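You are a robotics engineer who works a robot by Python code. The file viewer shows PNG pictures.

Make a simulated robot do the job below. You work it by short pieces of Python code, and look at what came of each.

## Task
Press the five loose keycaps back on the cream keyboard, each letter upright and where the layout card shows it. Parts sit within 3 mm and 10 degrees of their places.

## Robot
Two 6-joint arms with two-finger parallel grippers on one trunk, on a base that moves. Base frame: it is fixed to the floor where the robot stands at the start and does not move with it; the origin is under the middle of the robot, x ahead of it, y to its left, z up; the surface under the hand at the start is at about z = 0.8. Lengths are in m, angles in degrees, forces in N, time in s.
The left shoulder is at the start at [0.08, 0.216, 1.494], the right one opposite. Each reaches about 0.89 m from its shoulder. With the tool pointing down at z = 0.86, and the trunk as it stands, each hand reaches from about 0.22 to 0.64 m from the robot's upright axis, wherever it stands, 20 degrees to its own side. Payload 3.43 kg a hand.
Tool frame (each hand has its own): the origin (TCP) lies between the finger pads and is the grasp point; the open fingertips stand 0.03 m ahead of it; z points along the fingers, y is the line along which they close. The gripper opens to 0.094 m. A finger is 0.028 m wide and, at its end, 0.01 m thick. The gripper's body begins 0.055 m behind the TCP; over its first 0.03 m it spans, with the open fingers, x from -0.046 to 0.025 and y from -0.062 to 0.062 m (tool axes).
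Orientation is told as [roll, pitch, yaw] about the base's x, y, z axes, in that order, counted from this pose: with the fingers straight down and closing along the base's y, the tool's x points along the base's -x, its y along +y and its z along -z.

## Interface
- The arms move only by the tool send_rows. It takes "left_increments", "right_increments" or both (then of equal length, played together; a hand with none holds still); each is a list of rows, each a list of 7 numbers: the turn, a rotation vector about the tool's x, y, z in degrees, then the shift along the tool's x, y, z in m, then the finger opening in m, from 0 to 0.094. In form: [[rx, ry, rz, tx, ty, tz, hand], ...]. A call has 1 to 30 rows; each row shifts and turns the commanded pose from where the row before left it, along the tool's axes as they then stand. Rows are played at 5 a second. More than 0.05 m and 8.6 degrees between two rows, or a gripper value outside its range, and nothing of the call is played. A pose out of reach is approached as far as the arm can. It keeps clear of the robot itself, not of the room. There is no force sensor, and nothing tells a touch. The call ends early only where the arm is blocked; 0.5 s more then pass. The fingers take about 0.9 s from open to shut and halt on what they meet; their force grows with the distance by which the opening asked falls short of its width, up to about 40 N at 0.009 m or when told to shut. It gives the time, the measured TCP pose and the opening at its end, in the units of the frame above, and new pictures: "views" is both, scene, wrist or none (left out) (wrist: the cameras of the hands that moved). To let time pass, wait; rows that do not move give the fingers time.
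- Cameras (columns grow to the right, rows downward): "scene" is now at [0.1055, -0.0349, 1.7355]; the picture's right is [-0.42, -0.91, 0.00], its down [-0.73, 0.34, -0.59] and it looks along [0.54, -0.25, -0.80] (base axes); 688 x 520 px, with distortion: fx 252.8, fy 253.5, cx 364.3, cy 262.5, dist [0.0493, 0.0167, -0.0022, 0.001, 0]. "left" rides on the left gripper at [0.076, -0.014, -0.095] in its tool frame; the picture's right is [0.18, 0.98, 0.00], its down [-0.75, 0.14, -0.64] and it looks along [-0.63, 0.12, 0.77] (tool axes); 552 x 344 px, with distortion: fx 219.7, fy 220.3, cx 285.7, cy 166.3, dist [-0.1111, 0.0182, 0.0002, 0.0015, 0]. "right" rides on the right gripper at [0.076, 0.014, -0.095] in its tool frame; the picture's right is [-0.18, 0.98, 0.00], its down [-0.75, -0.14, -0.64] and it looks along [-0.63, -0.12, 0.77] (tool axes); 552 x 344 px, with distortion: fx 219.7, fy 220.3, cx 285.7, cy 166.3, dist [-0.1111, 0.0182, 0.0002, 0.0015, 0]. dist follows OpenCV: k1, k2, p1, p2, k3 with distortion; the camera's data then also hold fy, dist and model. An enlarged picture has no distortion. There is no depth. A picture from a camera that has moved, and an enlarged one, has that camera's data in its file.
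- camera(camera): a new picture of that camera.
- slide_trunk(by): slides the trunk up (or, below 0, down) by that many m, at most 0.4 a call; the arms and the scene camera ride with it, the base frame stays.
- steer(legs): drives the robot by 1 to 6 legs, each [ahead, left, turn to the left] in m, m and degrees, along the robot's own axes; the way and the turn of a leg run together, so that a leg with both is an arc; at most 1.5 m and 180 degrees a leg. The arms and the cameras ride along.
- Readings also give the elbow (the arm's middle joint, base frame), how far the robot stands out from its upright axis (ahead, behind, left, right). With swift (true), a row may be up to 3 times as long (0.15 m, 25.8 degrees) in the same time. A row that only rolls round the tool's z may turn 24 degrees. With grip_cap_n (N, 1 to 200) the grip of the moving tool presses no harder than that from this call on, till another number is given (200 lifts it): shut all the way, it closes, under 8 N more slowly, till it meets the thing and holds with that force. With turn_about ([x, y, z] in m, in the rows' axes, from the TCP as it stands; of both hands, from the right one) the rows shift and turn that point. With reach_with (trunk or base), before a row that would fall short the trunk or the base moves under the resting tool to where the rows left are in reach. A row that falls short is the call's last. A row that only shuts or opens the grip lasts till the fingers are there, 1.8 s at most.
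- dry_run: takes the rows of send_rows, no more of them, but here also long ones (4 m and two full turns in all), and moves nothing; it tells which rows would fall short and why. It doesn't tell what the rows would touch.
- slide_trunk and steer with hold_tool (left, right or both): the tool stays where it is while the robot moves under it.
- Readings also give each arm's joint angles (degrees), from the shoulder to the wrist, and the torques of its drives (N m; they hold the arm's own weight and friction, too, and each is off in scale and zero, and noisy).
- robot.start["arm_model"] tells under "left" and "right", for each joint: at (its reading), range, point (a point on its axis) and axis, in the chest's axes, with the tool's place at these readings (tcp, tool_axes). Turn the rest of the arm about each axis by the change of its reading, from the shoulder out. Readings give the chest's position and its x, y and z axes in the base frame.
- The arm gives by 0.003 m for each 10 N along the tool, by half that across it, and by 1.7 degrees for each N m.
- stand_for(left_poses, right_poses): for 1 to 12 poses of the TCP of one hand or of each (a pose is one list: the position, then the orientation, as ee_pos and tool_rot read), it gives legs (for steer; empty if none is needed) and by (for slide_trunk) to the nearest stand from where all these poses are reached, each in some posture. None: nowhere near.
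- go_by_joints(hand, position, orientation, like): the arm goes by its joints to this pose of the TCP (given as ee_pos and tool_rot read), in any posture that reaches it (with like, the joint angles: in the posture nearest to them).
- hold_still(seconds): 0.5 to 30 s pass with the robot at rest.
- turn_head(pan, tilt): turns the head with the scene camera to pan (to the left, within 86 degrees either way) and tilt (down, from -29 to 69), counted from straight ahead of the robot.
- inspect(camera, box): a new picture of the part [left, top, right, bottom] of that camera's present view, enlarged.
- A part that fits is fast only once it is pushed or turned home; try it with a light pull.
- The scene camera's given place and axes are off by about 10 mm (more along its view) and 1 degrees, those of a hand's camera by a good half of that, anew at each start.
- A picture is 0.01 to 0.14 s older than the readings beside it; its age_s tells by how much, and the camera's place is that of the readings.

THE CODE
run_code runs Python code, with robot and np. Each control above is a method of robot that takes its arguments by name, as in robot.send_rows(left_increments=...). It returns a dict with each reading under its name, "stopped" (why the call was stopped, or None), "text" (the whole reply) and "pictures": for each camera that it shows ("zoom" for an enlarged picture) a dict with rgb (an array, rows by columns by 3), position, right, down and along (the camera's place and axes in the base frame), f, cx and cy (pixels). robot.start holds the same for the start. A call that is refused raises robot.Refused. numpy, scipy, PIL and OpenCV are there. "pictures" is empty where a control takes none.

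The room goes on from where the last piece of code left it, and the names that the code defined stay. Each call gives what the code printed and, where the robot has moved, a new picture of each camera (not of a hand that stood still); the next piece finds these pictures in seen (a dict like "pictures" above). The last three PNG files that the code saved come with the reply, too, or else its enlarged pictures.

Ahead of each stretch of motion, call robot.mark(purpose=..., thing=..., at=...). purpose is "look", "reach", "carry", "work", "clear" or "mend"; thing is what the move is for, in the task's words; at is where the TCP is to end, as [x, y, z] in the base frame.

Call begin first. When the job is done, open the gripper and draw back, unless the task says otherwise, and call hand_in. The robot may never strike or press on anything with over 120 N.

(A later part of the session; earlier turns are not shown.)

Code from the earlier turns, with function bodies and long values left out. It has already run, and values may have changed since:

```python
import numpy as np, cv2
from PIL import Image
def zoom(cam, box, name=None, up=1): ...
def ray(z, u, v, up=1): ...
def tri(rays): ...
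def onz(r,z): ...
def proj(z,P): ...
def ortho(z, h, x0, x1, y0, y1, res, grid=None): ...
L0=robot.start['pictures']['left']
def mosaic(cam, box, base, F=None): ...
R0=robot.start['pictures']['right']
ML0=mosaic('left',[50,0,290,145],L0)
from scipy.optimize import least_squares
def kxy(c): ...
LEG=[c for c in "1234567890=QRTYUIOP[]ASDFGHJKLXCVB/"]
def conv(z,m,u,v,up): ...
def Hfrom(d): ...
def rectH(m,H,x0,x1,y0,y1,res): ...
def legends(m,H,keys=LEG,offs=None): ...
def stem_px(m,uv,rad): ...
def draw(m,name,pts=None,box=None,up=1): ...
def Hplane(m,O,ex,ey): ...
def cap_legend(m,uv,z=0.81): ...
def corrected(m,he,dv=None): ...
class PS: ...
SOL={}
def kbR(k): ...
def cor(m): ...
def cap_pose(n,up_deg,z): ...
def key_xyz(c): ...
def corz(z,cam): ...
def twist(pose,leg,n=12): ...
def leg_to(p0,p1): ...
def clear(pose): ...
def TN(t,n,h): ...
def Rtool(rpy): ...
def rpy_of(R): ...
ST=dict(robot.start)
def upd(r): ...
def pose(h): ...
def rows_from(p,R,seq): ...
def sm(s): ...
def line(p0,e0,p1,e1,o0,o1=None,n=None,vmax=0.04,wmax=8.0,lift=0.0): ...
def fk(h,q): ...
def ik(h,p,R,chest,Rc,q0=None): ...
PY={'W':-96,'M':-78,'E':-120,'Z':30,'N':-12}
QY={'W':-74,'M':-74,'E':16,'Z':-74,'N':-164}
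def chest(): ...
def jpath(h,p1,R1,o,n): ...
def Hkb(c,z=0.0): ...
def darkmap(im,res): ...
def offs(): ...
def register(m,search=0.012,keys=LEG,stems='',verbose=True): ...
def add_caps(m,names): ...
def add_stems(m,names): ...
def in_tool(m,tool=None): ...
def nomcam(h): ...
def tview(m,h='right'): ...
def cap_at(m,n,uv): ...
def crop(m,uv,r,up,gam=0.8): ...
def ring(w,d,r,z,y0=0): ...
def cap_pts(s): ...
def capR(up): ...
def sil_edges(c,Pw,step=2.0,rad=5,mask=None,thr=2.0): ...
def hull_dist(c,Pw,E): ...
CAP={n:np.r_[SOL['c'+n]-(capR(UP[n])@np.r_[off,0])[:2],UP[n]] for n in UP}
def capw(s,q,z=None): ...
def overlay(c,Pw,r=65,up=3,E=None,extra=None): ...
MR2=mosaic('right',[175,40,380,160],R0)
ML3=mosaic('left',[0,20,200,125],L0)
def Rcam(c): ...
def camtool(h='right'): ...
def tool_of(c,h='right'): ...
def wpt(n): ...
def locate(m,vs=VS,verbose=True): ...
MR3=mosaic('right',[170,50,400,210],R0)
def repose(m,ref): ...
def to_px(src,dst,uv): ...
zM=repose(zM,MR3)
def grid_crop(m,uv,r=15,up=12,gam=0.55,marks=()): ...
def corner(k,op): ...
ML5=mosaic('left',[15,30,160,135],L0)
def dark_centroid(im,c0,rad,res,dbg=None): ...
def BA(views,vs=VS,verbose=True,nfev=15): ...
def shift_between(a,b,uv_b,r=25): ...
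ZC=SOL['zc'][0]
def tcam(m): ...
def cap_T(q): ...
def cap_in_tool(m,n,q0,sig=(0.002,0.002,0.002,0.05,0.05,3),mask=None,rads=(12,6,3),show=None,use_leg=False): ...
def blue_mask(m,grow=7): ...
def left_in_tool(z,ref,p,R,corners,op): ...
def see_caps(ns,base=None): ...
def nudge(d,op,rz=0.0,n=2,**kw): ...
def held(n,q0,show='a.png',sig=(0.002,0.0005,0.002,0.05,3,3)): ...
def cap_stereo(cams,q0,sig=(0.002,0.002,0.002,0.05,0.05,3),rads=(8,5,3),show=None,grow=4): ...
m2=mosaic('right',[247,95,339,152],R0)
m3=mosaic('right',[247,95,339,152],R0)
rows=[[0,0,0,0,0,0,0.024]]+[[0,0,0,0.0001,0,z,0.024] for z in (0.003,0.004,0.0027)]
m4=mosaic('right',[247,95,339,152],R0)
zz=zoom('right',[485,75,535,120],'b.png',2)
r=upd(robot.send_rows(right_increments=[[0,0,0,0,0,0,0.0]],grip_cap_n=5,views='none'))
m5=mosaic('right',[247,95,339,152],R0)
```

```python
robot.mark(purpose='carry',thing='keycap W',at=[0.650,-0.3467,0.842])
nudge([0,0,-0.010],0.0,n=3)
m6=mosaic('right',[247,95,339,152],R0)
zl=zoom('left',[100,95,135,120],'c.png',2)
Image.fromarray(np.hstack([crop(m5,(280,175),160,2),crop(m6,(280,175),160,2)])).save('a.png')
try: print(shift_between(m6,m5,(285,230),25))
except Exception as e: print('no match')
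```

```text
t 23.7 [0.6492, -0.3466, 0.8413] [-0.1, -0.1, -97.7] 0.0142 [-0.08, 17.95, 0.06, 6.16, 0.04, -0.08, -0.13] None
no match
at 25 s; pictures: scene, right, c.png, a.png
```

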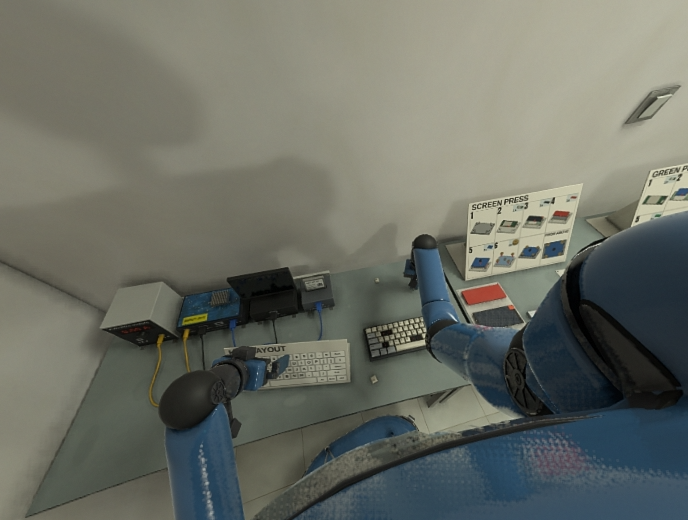

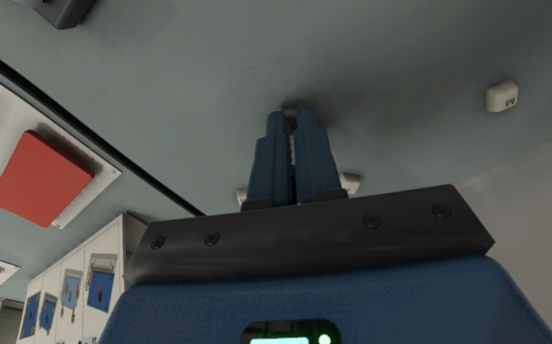

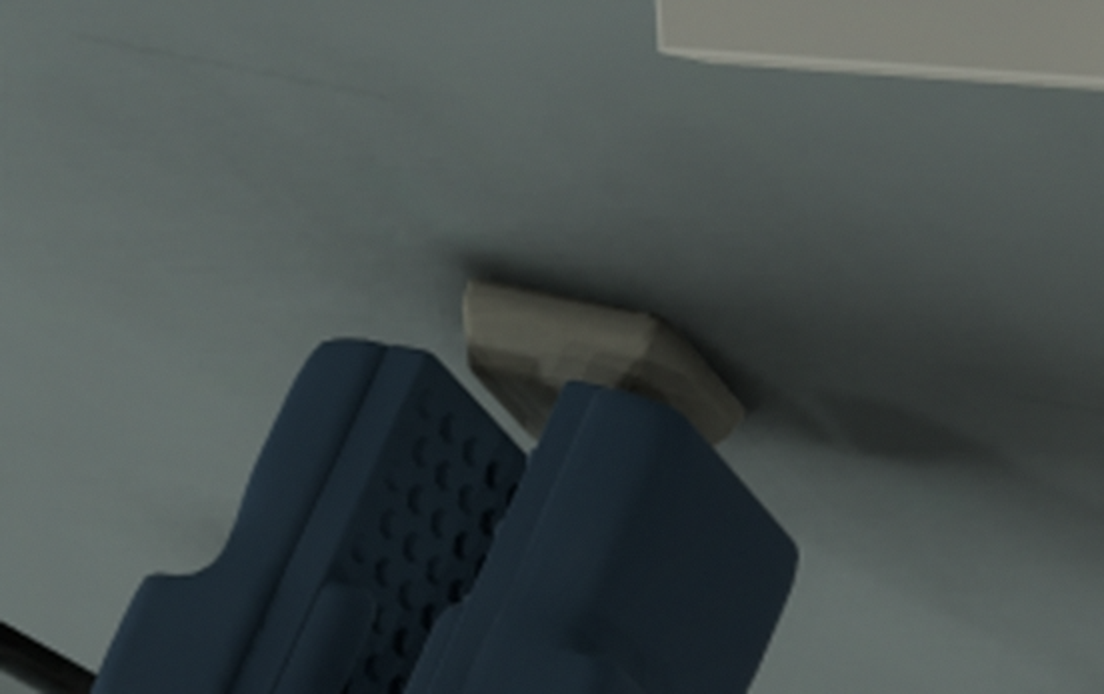

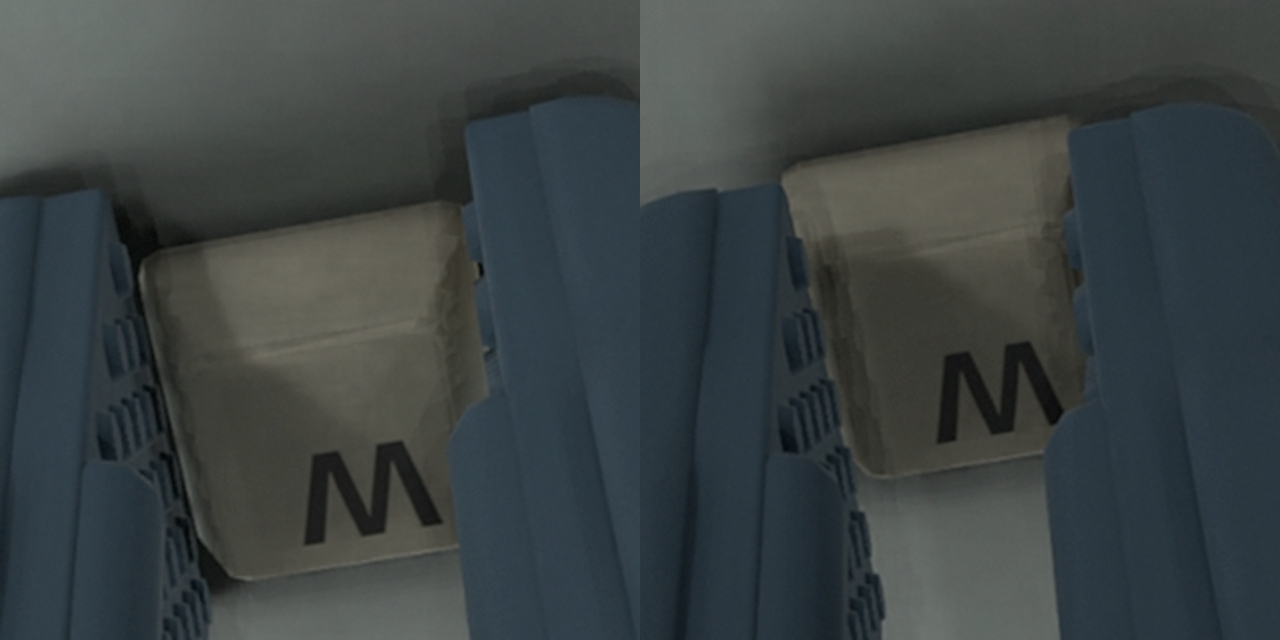

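```python
def cap_pts3(s):
    b,k,t,hk,h,rr=s
    return np.array(ring(b,b,rr,-h)+ring(k,k,rr,-h+hk)+ring(t,t,rr,0))
zz['cam']='right'; zz['position']=np.array(zz['position'])
v4=repose(zz,m4); v4.pop('dv',None)
cams=[('M',cor(v4)),('M',cor(repose(zM,MR3))),('W',cor(repose(m4,m4))),('W',cor(MR3)),('W',cor(ML0)),('E',cor(ML0)),('W',cor(ML5)),('E',cor(ML5)),('W',cor(ML3)),('N',cor(ML3)),('W',cor(MR2))]
S3=np.array([18,17.7,13.9,3,8.4,1.0]); D=np.zeros((len(cams),3))
def wp(S,n,d,c): 
    return cap_pts3(S/1000)@capR(CAP[n][2]).T+np.r_[CAP[n][:2],ZC-0.0002]+d/1000
for it,rad in enumerate((25,12,6,3,2)):
    Es=[sil_edges(c,wp(S3,n,D[i],c),step=1.5,rad=rad if i in(0,2) else min(rad,4),thr=1.0,mask=blue_mask(c,3) if i==2 else None) for i,(n,c) in enumerate(cams)]
    def f(x):
        S=x[:6] if it>1 else S3; Dd=x[6:].reshape(-1,3)
        return np.concatenate([hull_dist(c,wp(S,n,Dd[i],c),Es[i]) for i,(n,c) in enumerate(cams)]+[(Dd/np.array([3 if i in(0,2) else 0.3 for i in range(len(cams))])[:,None]).ravel()*2,(x[:6]-S3)*0.01])
    r=least_squares(f,np.r_[S3,D.ravel()],loss='soft_l1',f_scale=0.4); D=r.x[6:].reshape(-1,3)
    if it>1: S3=r.x[:6]
    print(np.round(S3,2),np.sqrt(np.mean(r.fun**2)).round(2))
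def ov3(c,P,r,up,E):
    uv=proj(c,P); ce=uv.mean(0).astype(int); im=crop(c,ce,r,up).copy(); T=lambda p:tuple(int(round(a*16)) for a in ((np.array(p)-ce+r+0.5)*up-0.5))
    for k,col in ((0,(0,255,255)),(16,(255,255,0)),(32,(255,0,0))):
        for i in range(16): cv2.line(im,T(uv[k+i]),T(uv[k+(i+1)%16]),col,1,cv2.LINE_AA,4)
    for p in E: cv2.circle(im,T(p),12,(0,255,0),-1,cv2.LINE_AA,4)
    return im
Image.fromarray(np.hstack([ov3(cams[0][1],wp(S3,'M',D[0],0),180,3,Es[0]),ov3(cams[7][1],wp(S3,'E',D[7],0),45,12,Es[7])])).save('a.png')
print(robot.camera(camera='right').keys())
```

```text
[18.  17.7 13.9  3.   8.4  1. ] 1.18
[18.  17.7 13.9  3.   8.4  1. ] 1.32
[17.86 17.24 13.89  2.72  8.4   1.05] 0.82
[17.83 17.39 13.95  2.47  8.39  1.09] 0.67
[17.81 17.44 13.98  2.4   8.38  1.13] 0.57
dict_keys(['stopped', 'text', 'taken', 'pictures'])
at 25 s; pictures: none, as the robot has not moved
```

View /workdir/runs/start0/a.png

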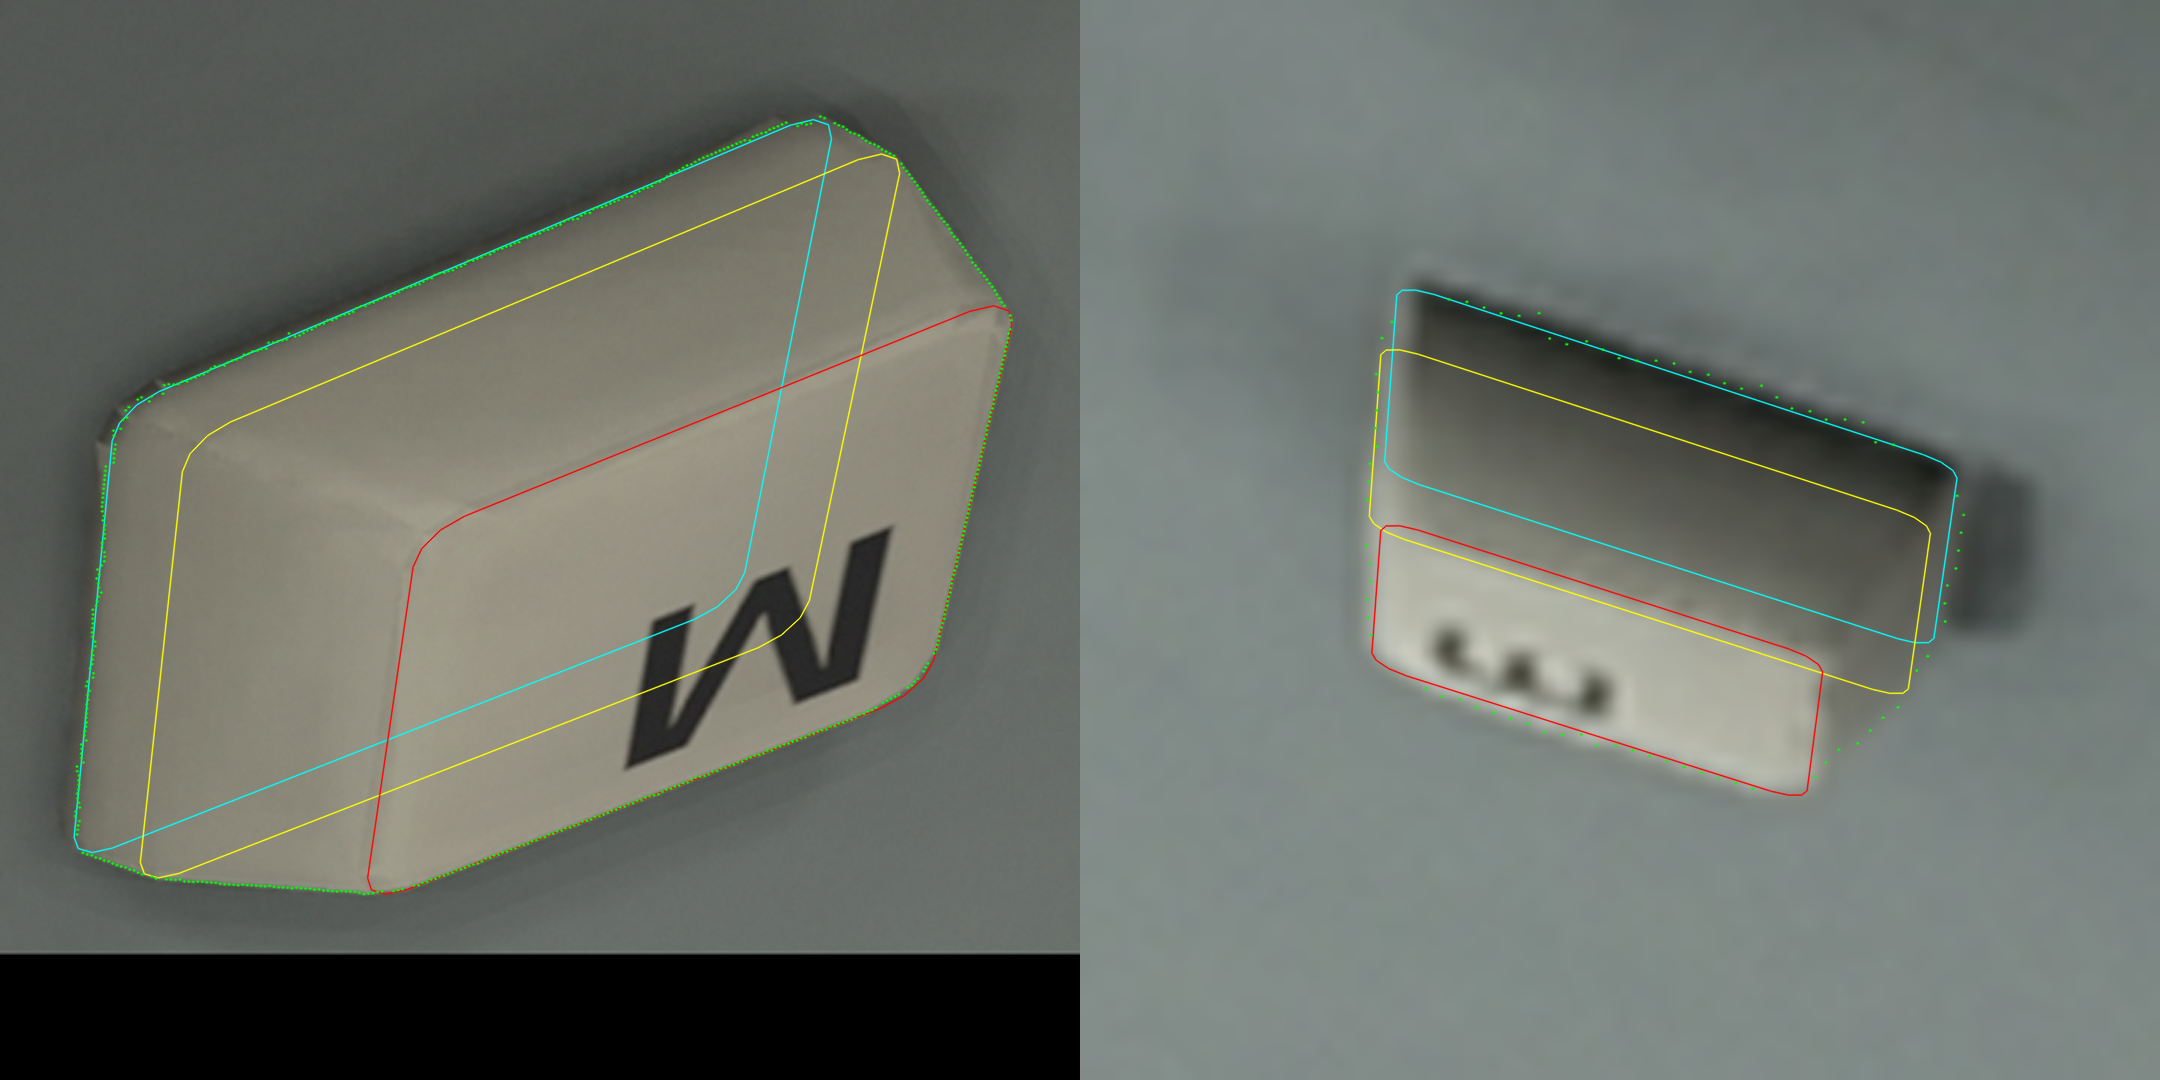

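```python
CP=cap_pts3(np.array([17.85,17.45,13.98,2.45,8.4,1.1])/1000)
def cap_pts(s=None): return CP
def overlay(c,Pw,r=65,up=3,E=None,extra=None): return ov3(c,Pw,r,up,[] if E is None else E)
KP=np.array([0.0136,0,0.0299])
def tcp_for(P,yaw,tilt=20):
    R=Rtool([0,-tilt,yaw]); return np.array(P)-R@KP,R
def cpath(p,R,P1,yaw1,tilt1,ops,fr,frz=None,fra=None):
    """path of the pads' low corner; fr: fractions of the way for xy, frz for z, fra for the angles"""
    K0=p+R@KP; e0=rpy_of(R); e1=np.array([0,-tilt1,yaw1]); frz=fr if frz is None else frz; fra=fr if fra is None else fra; out=[]
    for o,a,b,c in zip(ops,fr,frz,fra):
        Rr=Rtool(e0+(e1-e0)*c); K=K0+(np.array(P1)-K0)*[a,a,b]; out.append((K-Rr@KP,Rr,o))
    return out
def send(seq,p,R,**kw):
    rows=rows_from(p,R,seq); r=upd(robot.send_rows(right_increments=rows,views='none',**kw))
    print('t',ST['clock'],ST['right_ee_pos'],ST['right_tool_rot'],ST['right_opening'],ST['right_joint torques'],r['stopped']); return r
p,R=pose('right')
q=cap_in_tool(m6,'W',[0.001,0,0.032,0,0,0],sig=(0.002,0.001,0.001,0.05,0.05,3),mask=blue_mask(m6,3))
capW=p+R@q[:3]; print(capW,CAP['W'],ZC)
p=p+[0,0,(ZC-0.0002)-capW[2]]*np.array([0,0,0.5])
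Pt=np.r_[capW[:2],ZC-0.0002-0.0035]
seq=cpath(p,R,Pt,-97.7,20,[0.025]*6,[0.15,0.45,0.75,0.95,1,1],[-0.3,-0.5,-0.4,0.1,0.7,1],[0.15,0.45,0.75,0.95,1,1])
robot.mark(purpose='mend',thing='keycap W',at=[float(a) for a in seq[-1][0]])
send(seq,p,R,grip_cap_n=200)
m7=mosaic('right',[247,75,339,132],R0)
zl=zoom('left',[100,95,135,120],'c.png',2)
q=cap_in_tool(m7,'W',np.r_[KP+Rtool([0,-20,0]).T@[0,0,0.0035],0,20,0],mask=blue_mask(m7,3),show='a.png',rads=(20,10,5,3))
def rel(q,tilt=20): 
    v=Rtool([0,-tilt,0])@(np.array(q[:3])-KP); print('cap top from low corner: ahead %.2f left %.2f up %.2f'%tuple(v*1000)); return v
rel(q)
```

```text
cap W in tool mm [ 1.44  0.47 30.52] deg [-0.   -0.   -0.21] rms 0.51 n 128 legend res mm [-0.13 -0.09]
[ 0.6498 -0.3453  0.8108] [  0.6492  -0.3467 -97.7429] 0.8096286356864393
t 26.4 [0.6503, -0.348, 0.8396] [0.1, -19.8, -97.6] 0.025 [-0.07, 14.49, 0.16, 6.57, -0.08, 0.37, -0.11] None
cap W in tool mm [12.3  -0.95 27.89] deg [ 0.01 20.   -0.01] rms 1.02 n 280 legend res mm [ 0.17 -0.3 ]
cap top from low corner: ahead 0.53 left -0.95 up 2.33
at 26 s; pictures: scene, right, c.png, a.png
```

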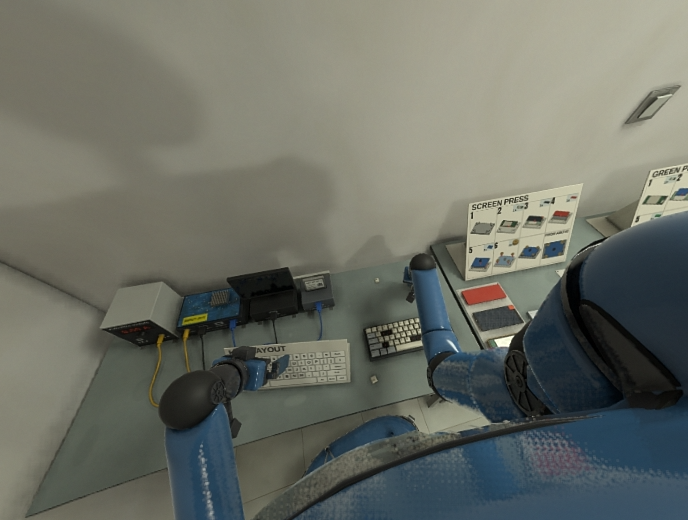

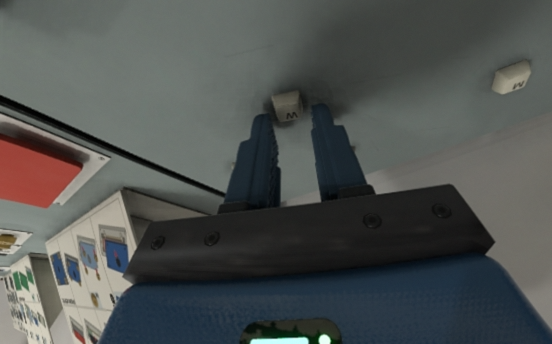

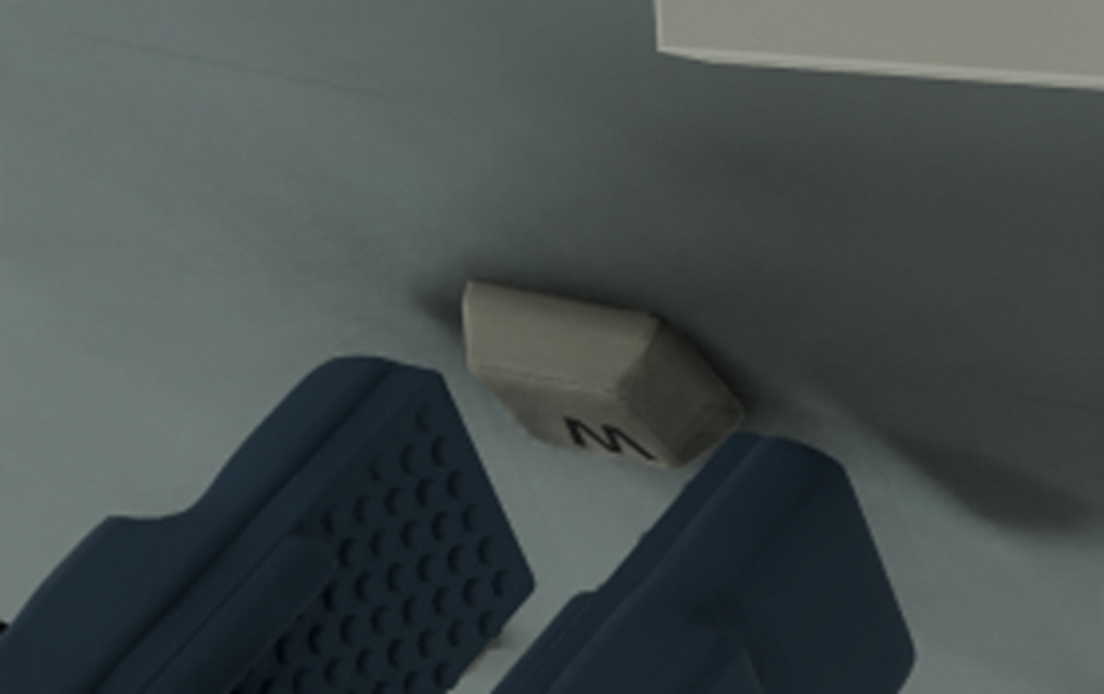

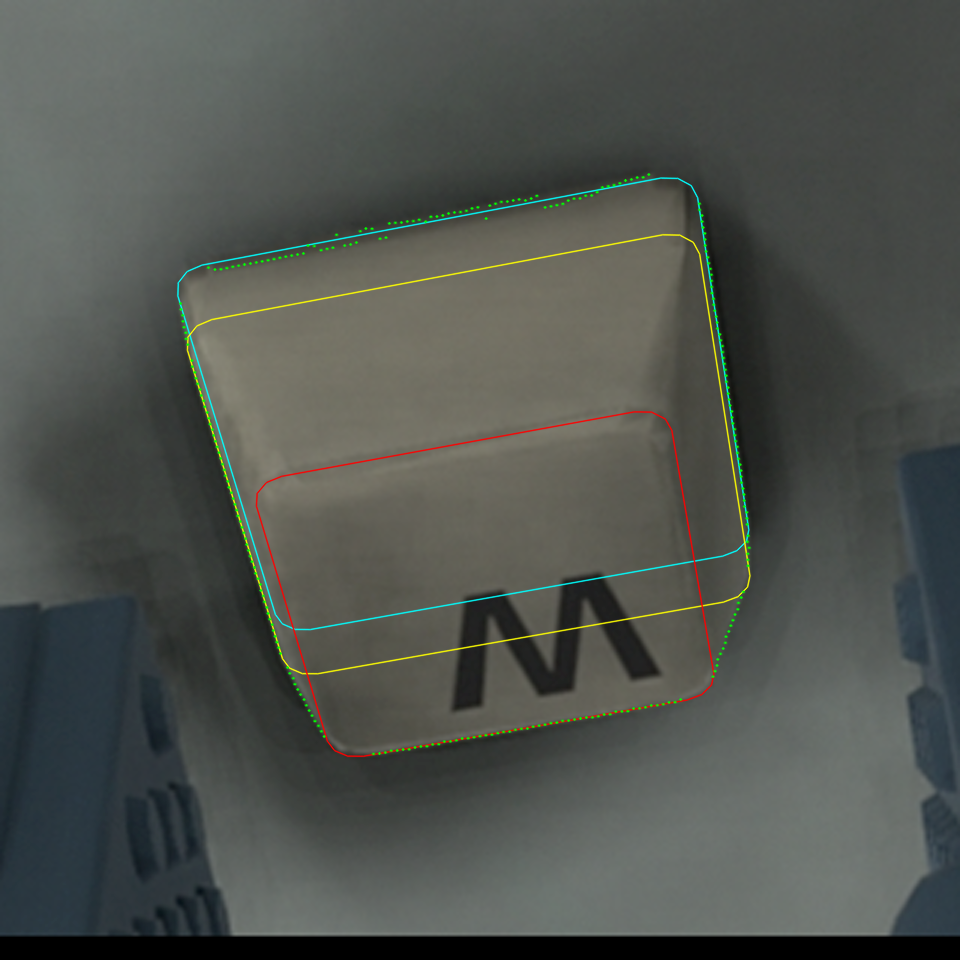

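```python
p,R=pose('right'); zl['cam']='left'
cl=left_in_tool(zl,ML5,p,R,{'Ln':(220.3,185.5),'Lf':(267.5,292.5),'Rn':(368.5,215.5)},0.025)
q=cap_stereo([tcam(m7),cl],q,show='b.png'); v=rel(q)
d=Rtool([0,-20,0]).T@(v-[0,0,0.0037]); print(d)
nudge(d,0.025)
m8=mosaic('right',[247,75,339,132],R0)
q8=cap_in_tool(m8,'W',q-np.r_[d,0,0,0],mask=blue_mask(m8,3)); rel(q8)
r=upd(robot.send_rows(right_increments=[[0,0,0,0,0,0,0.0]],grip_cap_n=5,views='none')); print(ST['clock'],ST['right_ee_pos'],ST['right_opening'],ST['right_joint torques'],r['stopped'])
m9=mosaic('right',[247,75,339,132],R0)
zl=zoom('left',[100,95,135,120],'c.png',2)
Image.fromarray(np.hstack([crop(m8,(260,200),160,2),crop(m9,(260,200),160,2)])).save('a.png')
```

```text
left cam shift [0.69 0.19 0.39] res [-0.7  0.1  0.8  0.3 -0.1 -0.4]
stereo cap in tool mm [11.8  -1.04 28.9 ] deg [ 0.02 19.99  0.25] [279, 145] rms 1.07
cap top from low corner: ahead 1.35 left -1.04 up 1.56
[-0.0005 -0.001   0.0025]
t 27.0 [0.6489, -0.349, 0.8377] [0.1, -19.7, -97.6] 0.025 [0.14, 14.39, 0.11, 6.91, -0.03, 0.33, -0.16] None
cap W in tool mm [12.83  0.36 25.65] deg [ 0.03 19.99  0.03] rms 1.08 n 285 legend res mm [ 0.17 -0.29]
cap top from low corner: ahead -0.73 left 0.36 up 4.26
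28.9 [0.649, -0.3486, 0.8375] 0.0154 [0.06, 14.08, 0.07, 6.58, -0.04, 0.31, -0.14] None
at 29 s; pictures: scene, right, b.png, c.png, a.png
```

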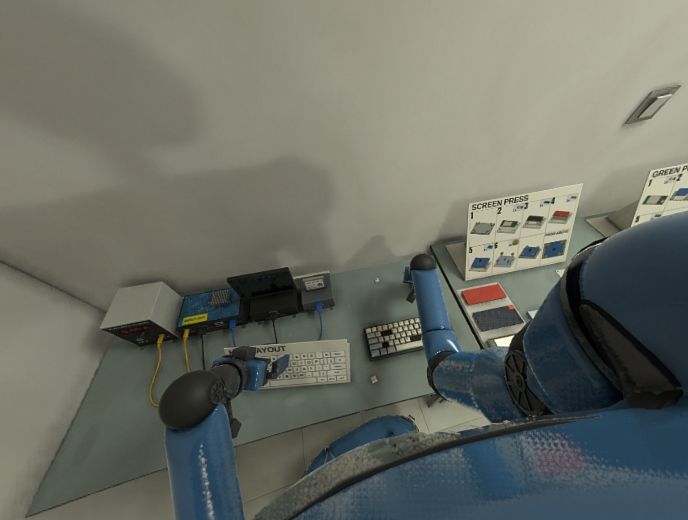

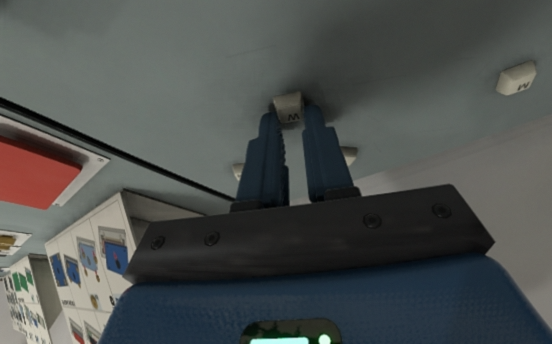

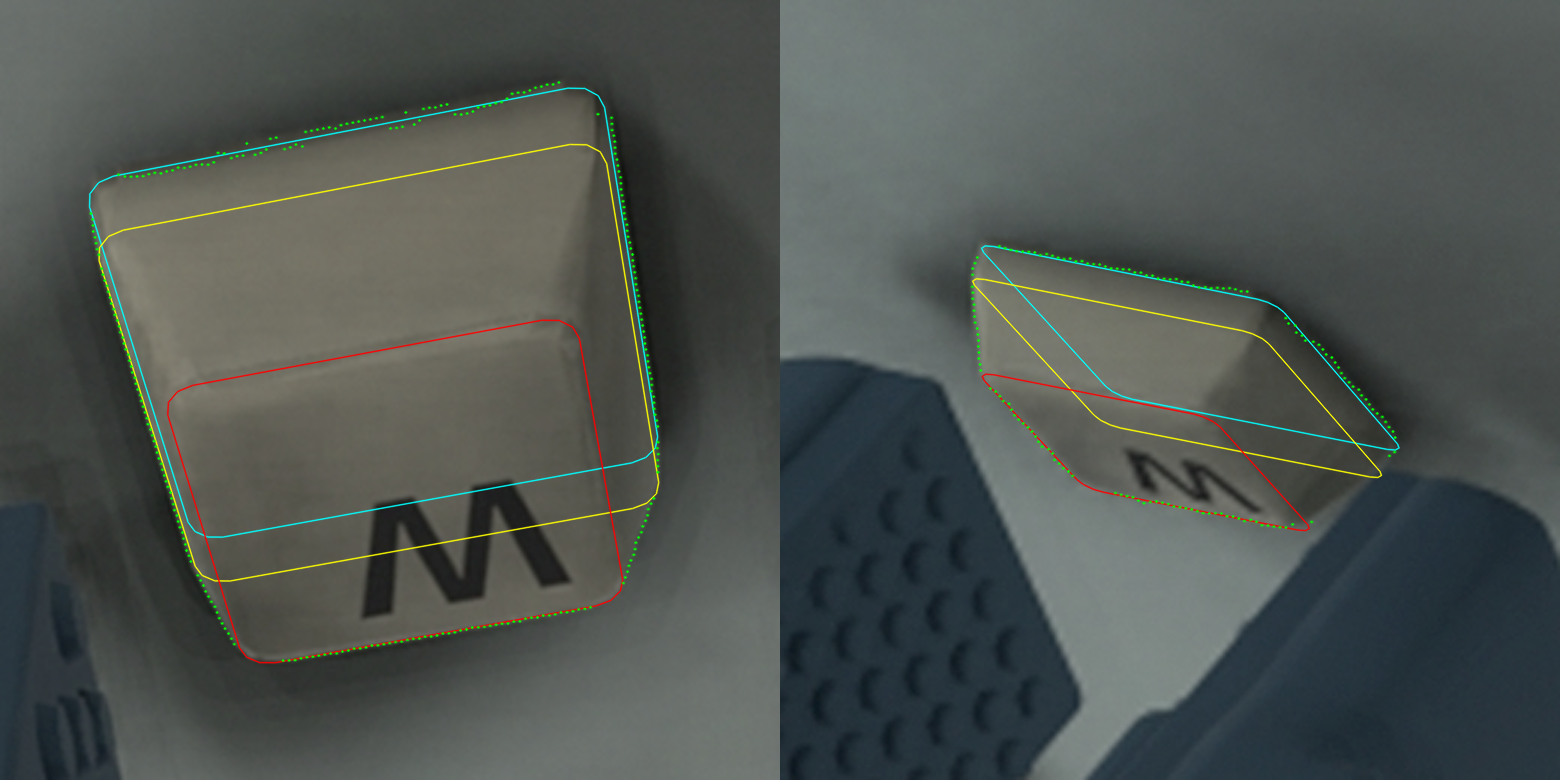

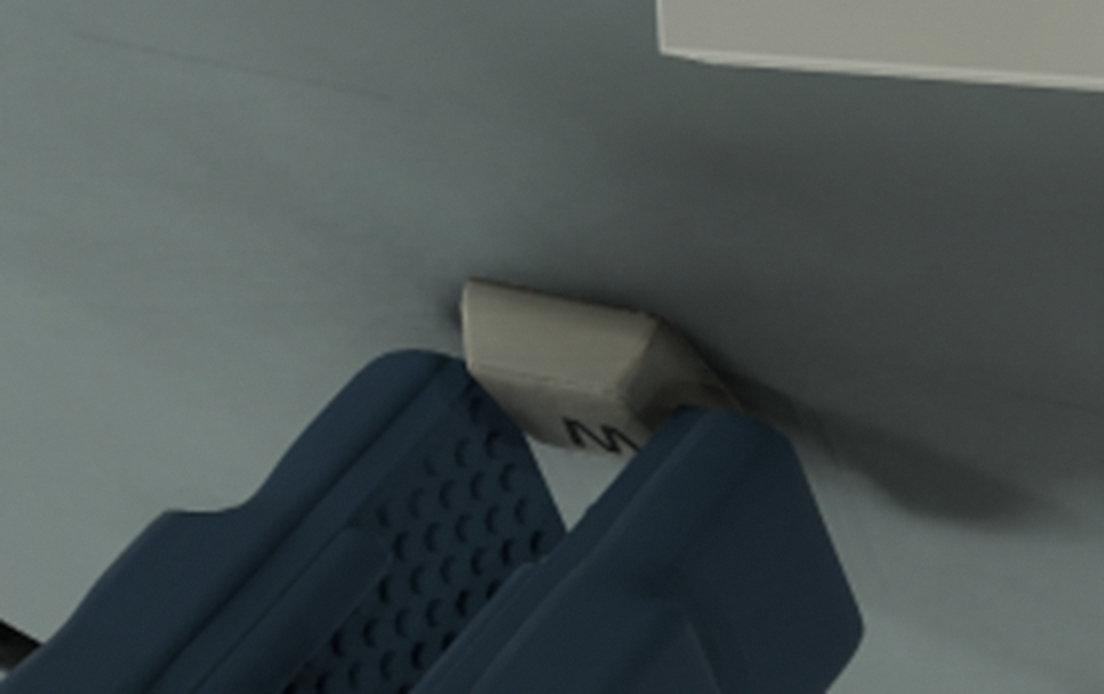

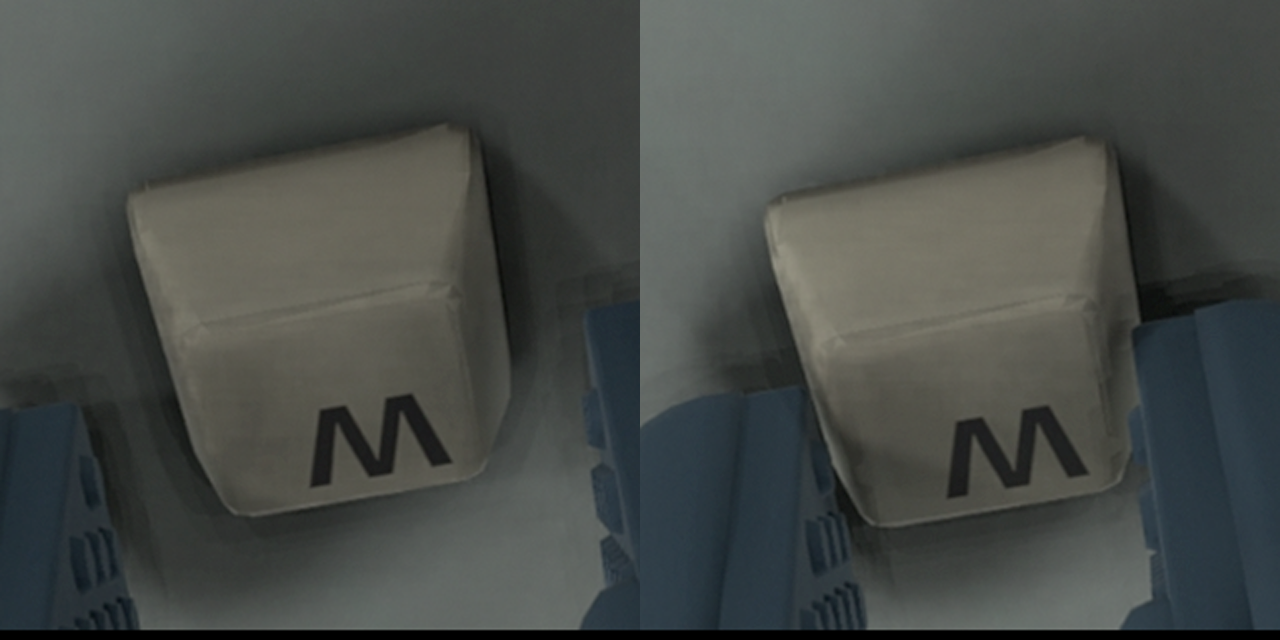

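```python
robot.mark(purpose='carry',thing='keycap W',at=[0.649,-0.3486,0.8475])
nudge(Rtool([0,-20,0]).T@[0,0,0.010],0.0,n=3)
m10=mosaic('right',[247,75,339,132],R0)
zl=zoom('left',[100,95,135,120],'c.png',2)
Image.fromarray(np.hstack([crop(m9,(260,200),160,2),crop(m10,(260,200),160,2)])).save('a.png')
try: print(shift_between(m10,m9,(285,265),25))
except Exception as e: print('no match')
```

```text
t 29.8 [0.651, -0.3492, 0.847] [0.1, -19.7, -97.6] 0.0155 [-0.09, 14.15, 0.13, 6.64, -0.06, 0.3, -0.16] None
(array([-0.04, -0.6 ], dtype=float32), 0.993)
at 30 s; pictures: scene, right, c.png, a.png
```

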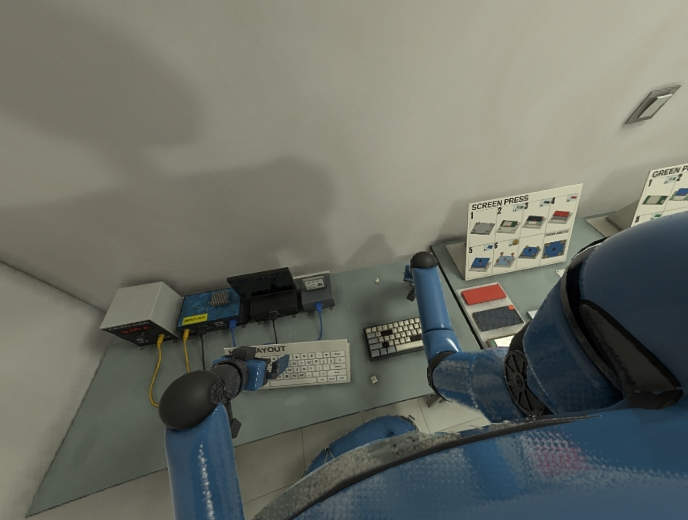

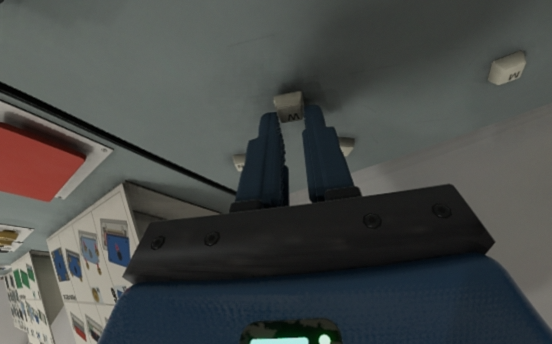

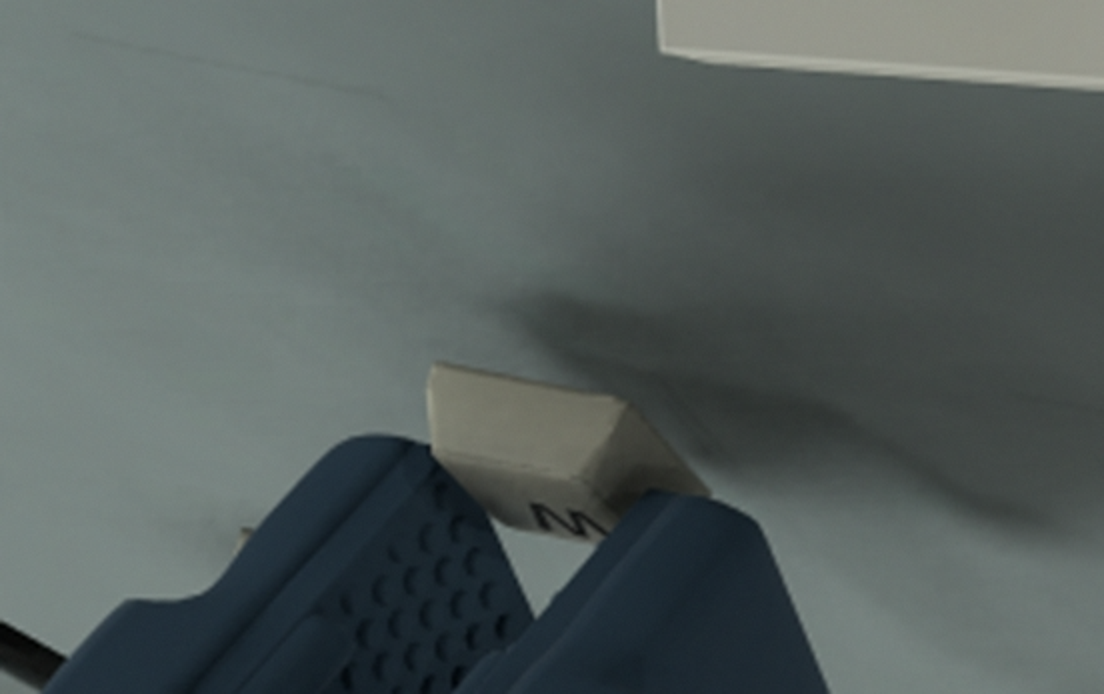

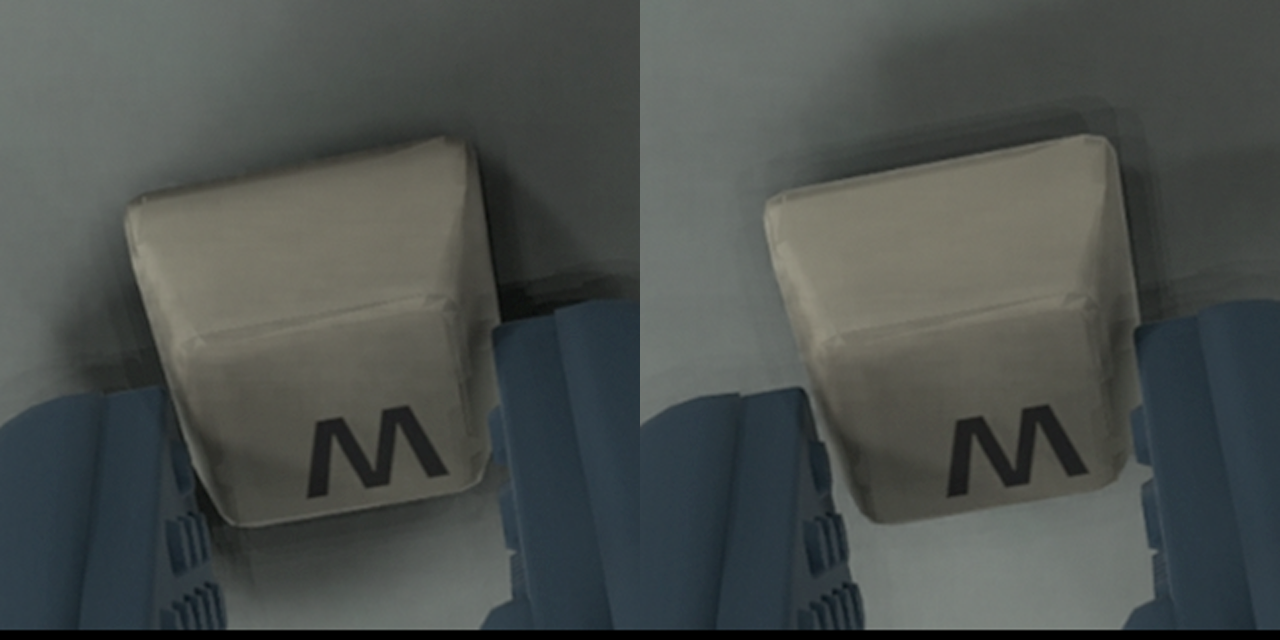

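```python
p,R=pose('right'); zl['cam']='left'
qm=cap_in_tool(m10,'W',q8+[-0.0005,0,0,0,0,0],sig=(0.002,0.001,0.002,1,3,3),mask=blue_mask(m10,3)); rel(qm)
cl=left_in_tool(zl,ML5,p,R,{'Rn':(324,244.5)},0.0155)
qW=cap_stereo([tcam(m10),cl],qm,sig=(0.002,0.001,0.002,1,3,3),show='b.png'); rel(qW)
KYAW=np.degrees(SOL['kb'][5])+90-360; ZK=SOL['kb'][2]; print(KYAW,ZK)
ch,Rc=chest()
for n in 'WMEZN':
    a=ik('right',*tcp_for(np.r_[CAP[n][:2],ZC-0.0037],PY[n]),ch,Rc); b=ik('right',*tcp_for(key_xyz(n)+[0,0,0.001],QY[n]),ch,Rc); b2=ik('right',*tcp_for(key_xyz(n)+[0,0,0.03],QY[n]),ch,Rc)
    print(n,np.round(a[0]),round(a[1],2),'| key',np.round(b[0]),round(b[1],2),'up',np.round(b2[0])[[3,5]],'elbow',b[2][3])
def cap_target(q,P,up):
    """tool pose that puts the held cap's top centre at P, level, letter-up at 'up'"""
    t,Rc_=cap_T(q); R=capR(up)@Rc_.T; return np.array(P)-R@t,R
p1,R1=cap_target([*qW[:3],0,20,qW[5]],key_xyz('W')+[0,0,0.0145],KYAW); print(p1,rpy_of(R1))
n=9; u=np.arange(1,n+1)/n; s=0.4*u+0.6*sm(u)
K1=p1+R1@KP; K0=p+R@KP
seq=cpath(p,R,K1,rpy_of(R1)[2],20,[0.0]*n,s,np.minimum(1,sm(np.minimum(1,u*2.2)))+0.35*np.sin(np.pi*u)**2,s)
print(np.round([a+b@KP for a,b,c in seq],3))
print(robot.dry_run(right_increments=rows_from(p,R,seq))['text'])
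```

```text
cap W in tool mm [12.84  0.19 24.91] deg [ 0.32 18.9  -0.45] rms 0.65 n 250 legend res mm [ 0.22 -0.46]
cap top from low corner: ahead -0.99 left 0.19 up 4.95
left cam shift [0.28 1.69 1.53] res [ 0.1 -0.1]
stereo cap in tool mm [12.28  0.12 26.37] deg [ 0.2  17.14 -0.12] [244, 103] rms 0.88
cap top from low corner: ahead 0.04 left 0.12 up 3.77
-73.92915755176614 0.830279099014171
W [ 24.   8.   0.  84.  -4. -72.  12.] 0.0 | key [ -2. -19.   0. 115.  -5. -77.  16.] 0.0 up [120. -82.] elbow [0.5777 0.1931 1.0589]
M [  9.  17.   0.  72.  -3. -69.   9.] 0.0 | key [ 27. -26.   0. 120.   5. -75. -14.] 0.0 up [125. -80.] elbow [0.615  0.2461 1.0709]
E [ 19.  23.   0.  62. -14. -70.  44.] 0.0 | key [ 18.  -9.   0. 107.  20. -99. -91.] 0.0 up [ 112. -104.] elbow [0.6161 0.145  1.0503]
Z [ -5. -25.   0. 115.  20. -88. -86.] 0.0 | key [ -6. -24.   0. 119.  -7. -76.  20.] 0.0 up [124. -81.] elbow [0.5525 0.2179 1.0687]
N [ 40.  31.   0.  49.  20. -80. -92.] 0.0 | key [   4.  -15.    0.  112.  -20. -100.   96.] 0.0 up [ 117. -105.] elbow [0.5961 0.1758 1.0542]
[ 0.7643 -0.1467  0.8738] [  0.     -20.     -73.8057]
[[ 0.659 -0.333  0.819]
 [ 0.67  -0.313  0.831]
 [ 0.684 -0.288  0.843]
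 [ 0.699 -0.26   0.85 ]
 [ 0.716 -0.231  0.85 ]
 [ 0.731 -0.203  0.848]
 [ 0.745 -0.178  0.845]
 [ 0.756 -0.157  0.842]
 [ 0.764 -0.144  0.841]]
every row is in reach
at 30 s; pictures: scene, b.png
```

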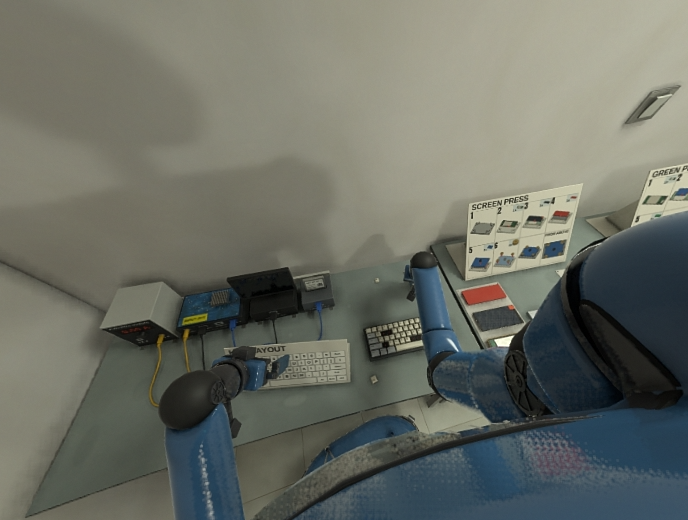

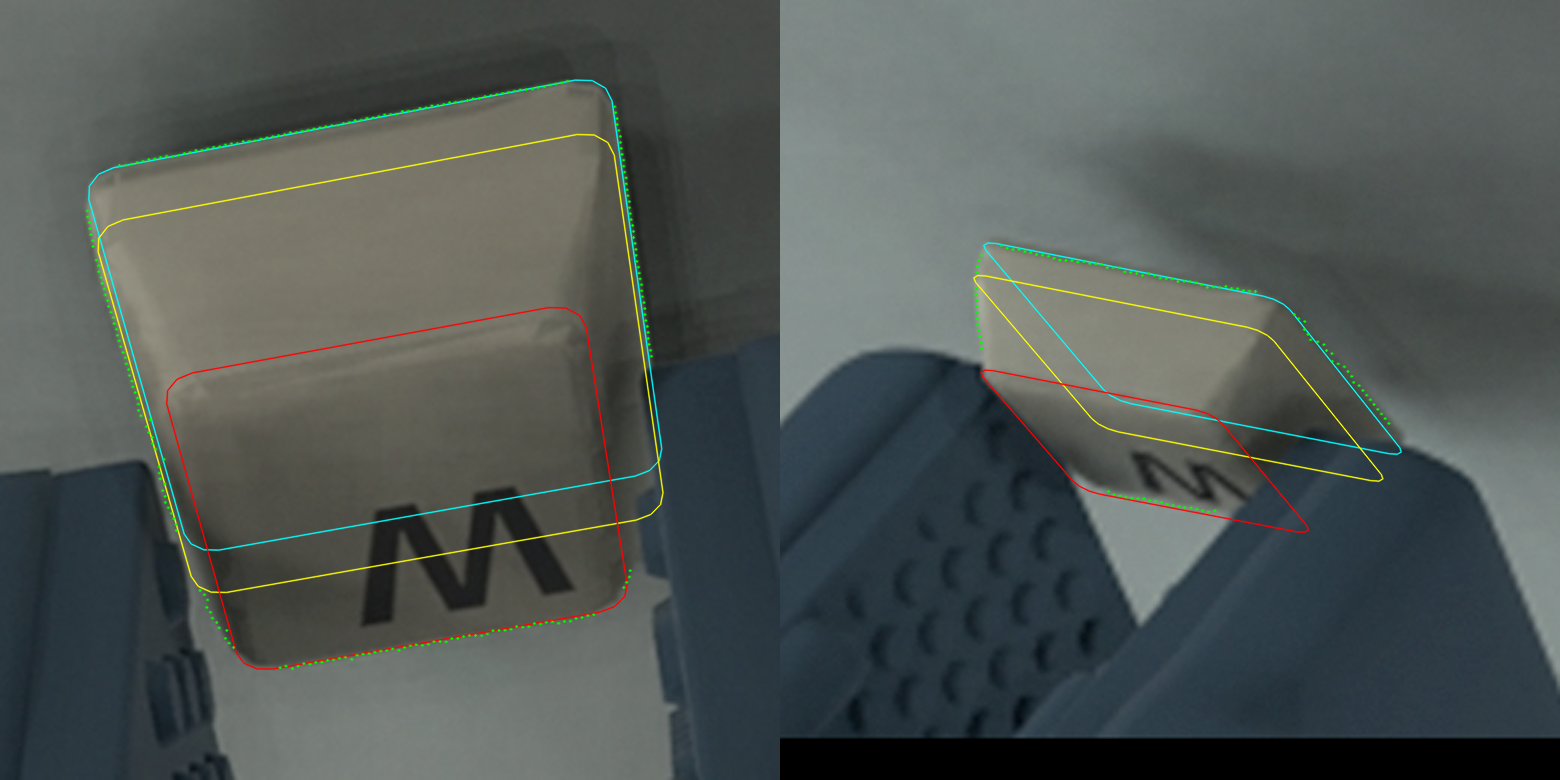

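```python
robot.mark(purpose='carry',thing='keycap W',at=[float(a) for a in p1])
send(seq,p,R)
def kb_view(box=(150,0,430,185),keys=LEG):
    m=mosaic('right',list(box),R0); register(m,0.006,keys); locate(m); return m
K1v=kb_view()
draw(K1v,'a.png')
ML6=mosaic('left',[15,30,160,110],L0); register(ML6,0.006); locate(ML6); draw(ML6,'b.png')
print(shift_between(K1v,m10,(285,265),25))
```

```text
t 32.1 [0.7628, -0.1461, 0.8729] [-0.4, -20.3, -73.8] 0.0155 [0.13, 3.73, 0.19, 6.77, 0.02, 0.35, -0.17] None
right shift [ 1.2 -0.9] found 15678QRTYUASDFGHXCVB
right dv [-0.05 -0.02 -0.06  1.33 -0.55 -0.48] rms 0.42 n 20
left shift [-1.5  0.9] found 90=RTYUIOP[]ADFGHJKLXCVB/
left dv [-0.01  0.08 -0.02 -0.81  0.73 -0.29] rms 0.08 n 25
(array([-0.26, -0.05], dtype=float32), 0.99)
at 32 s; pictures: scene, right, a.png, b.png
```

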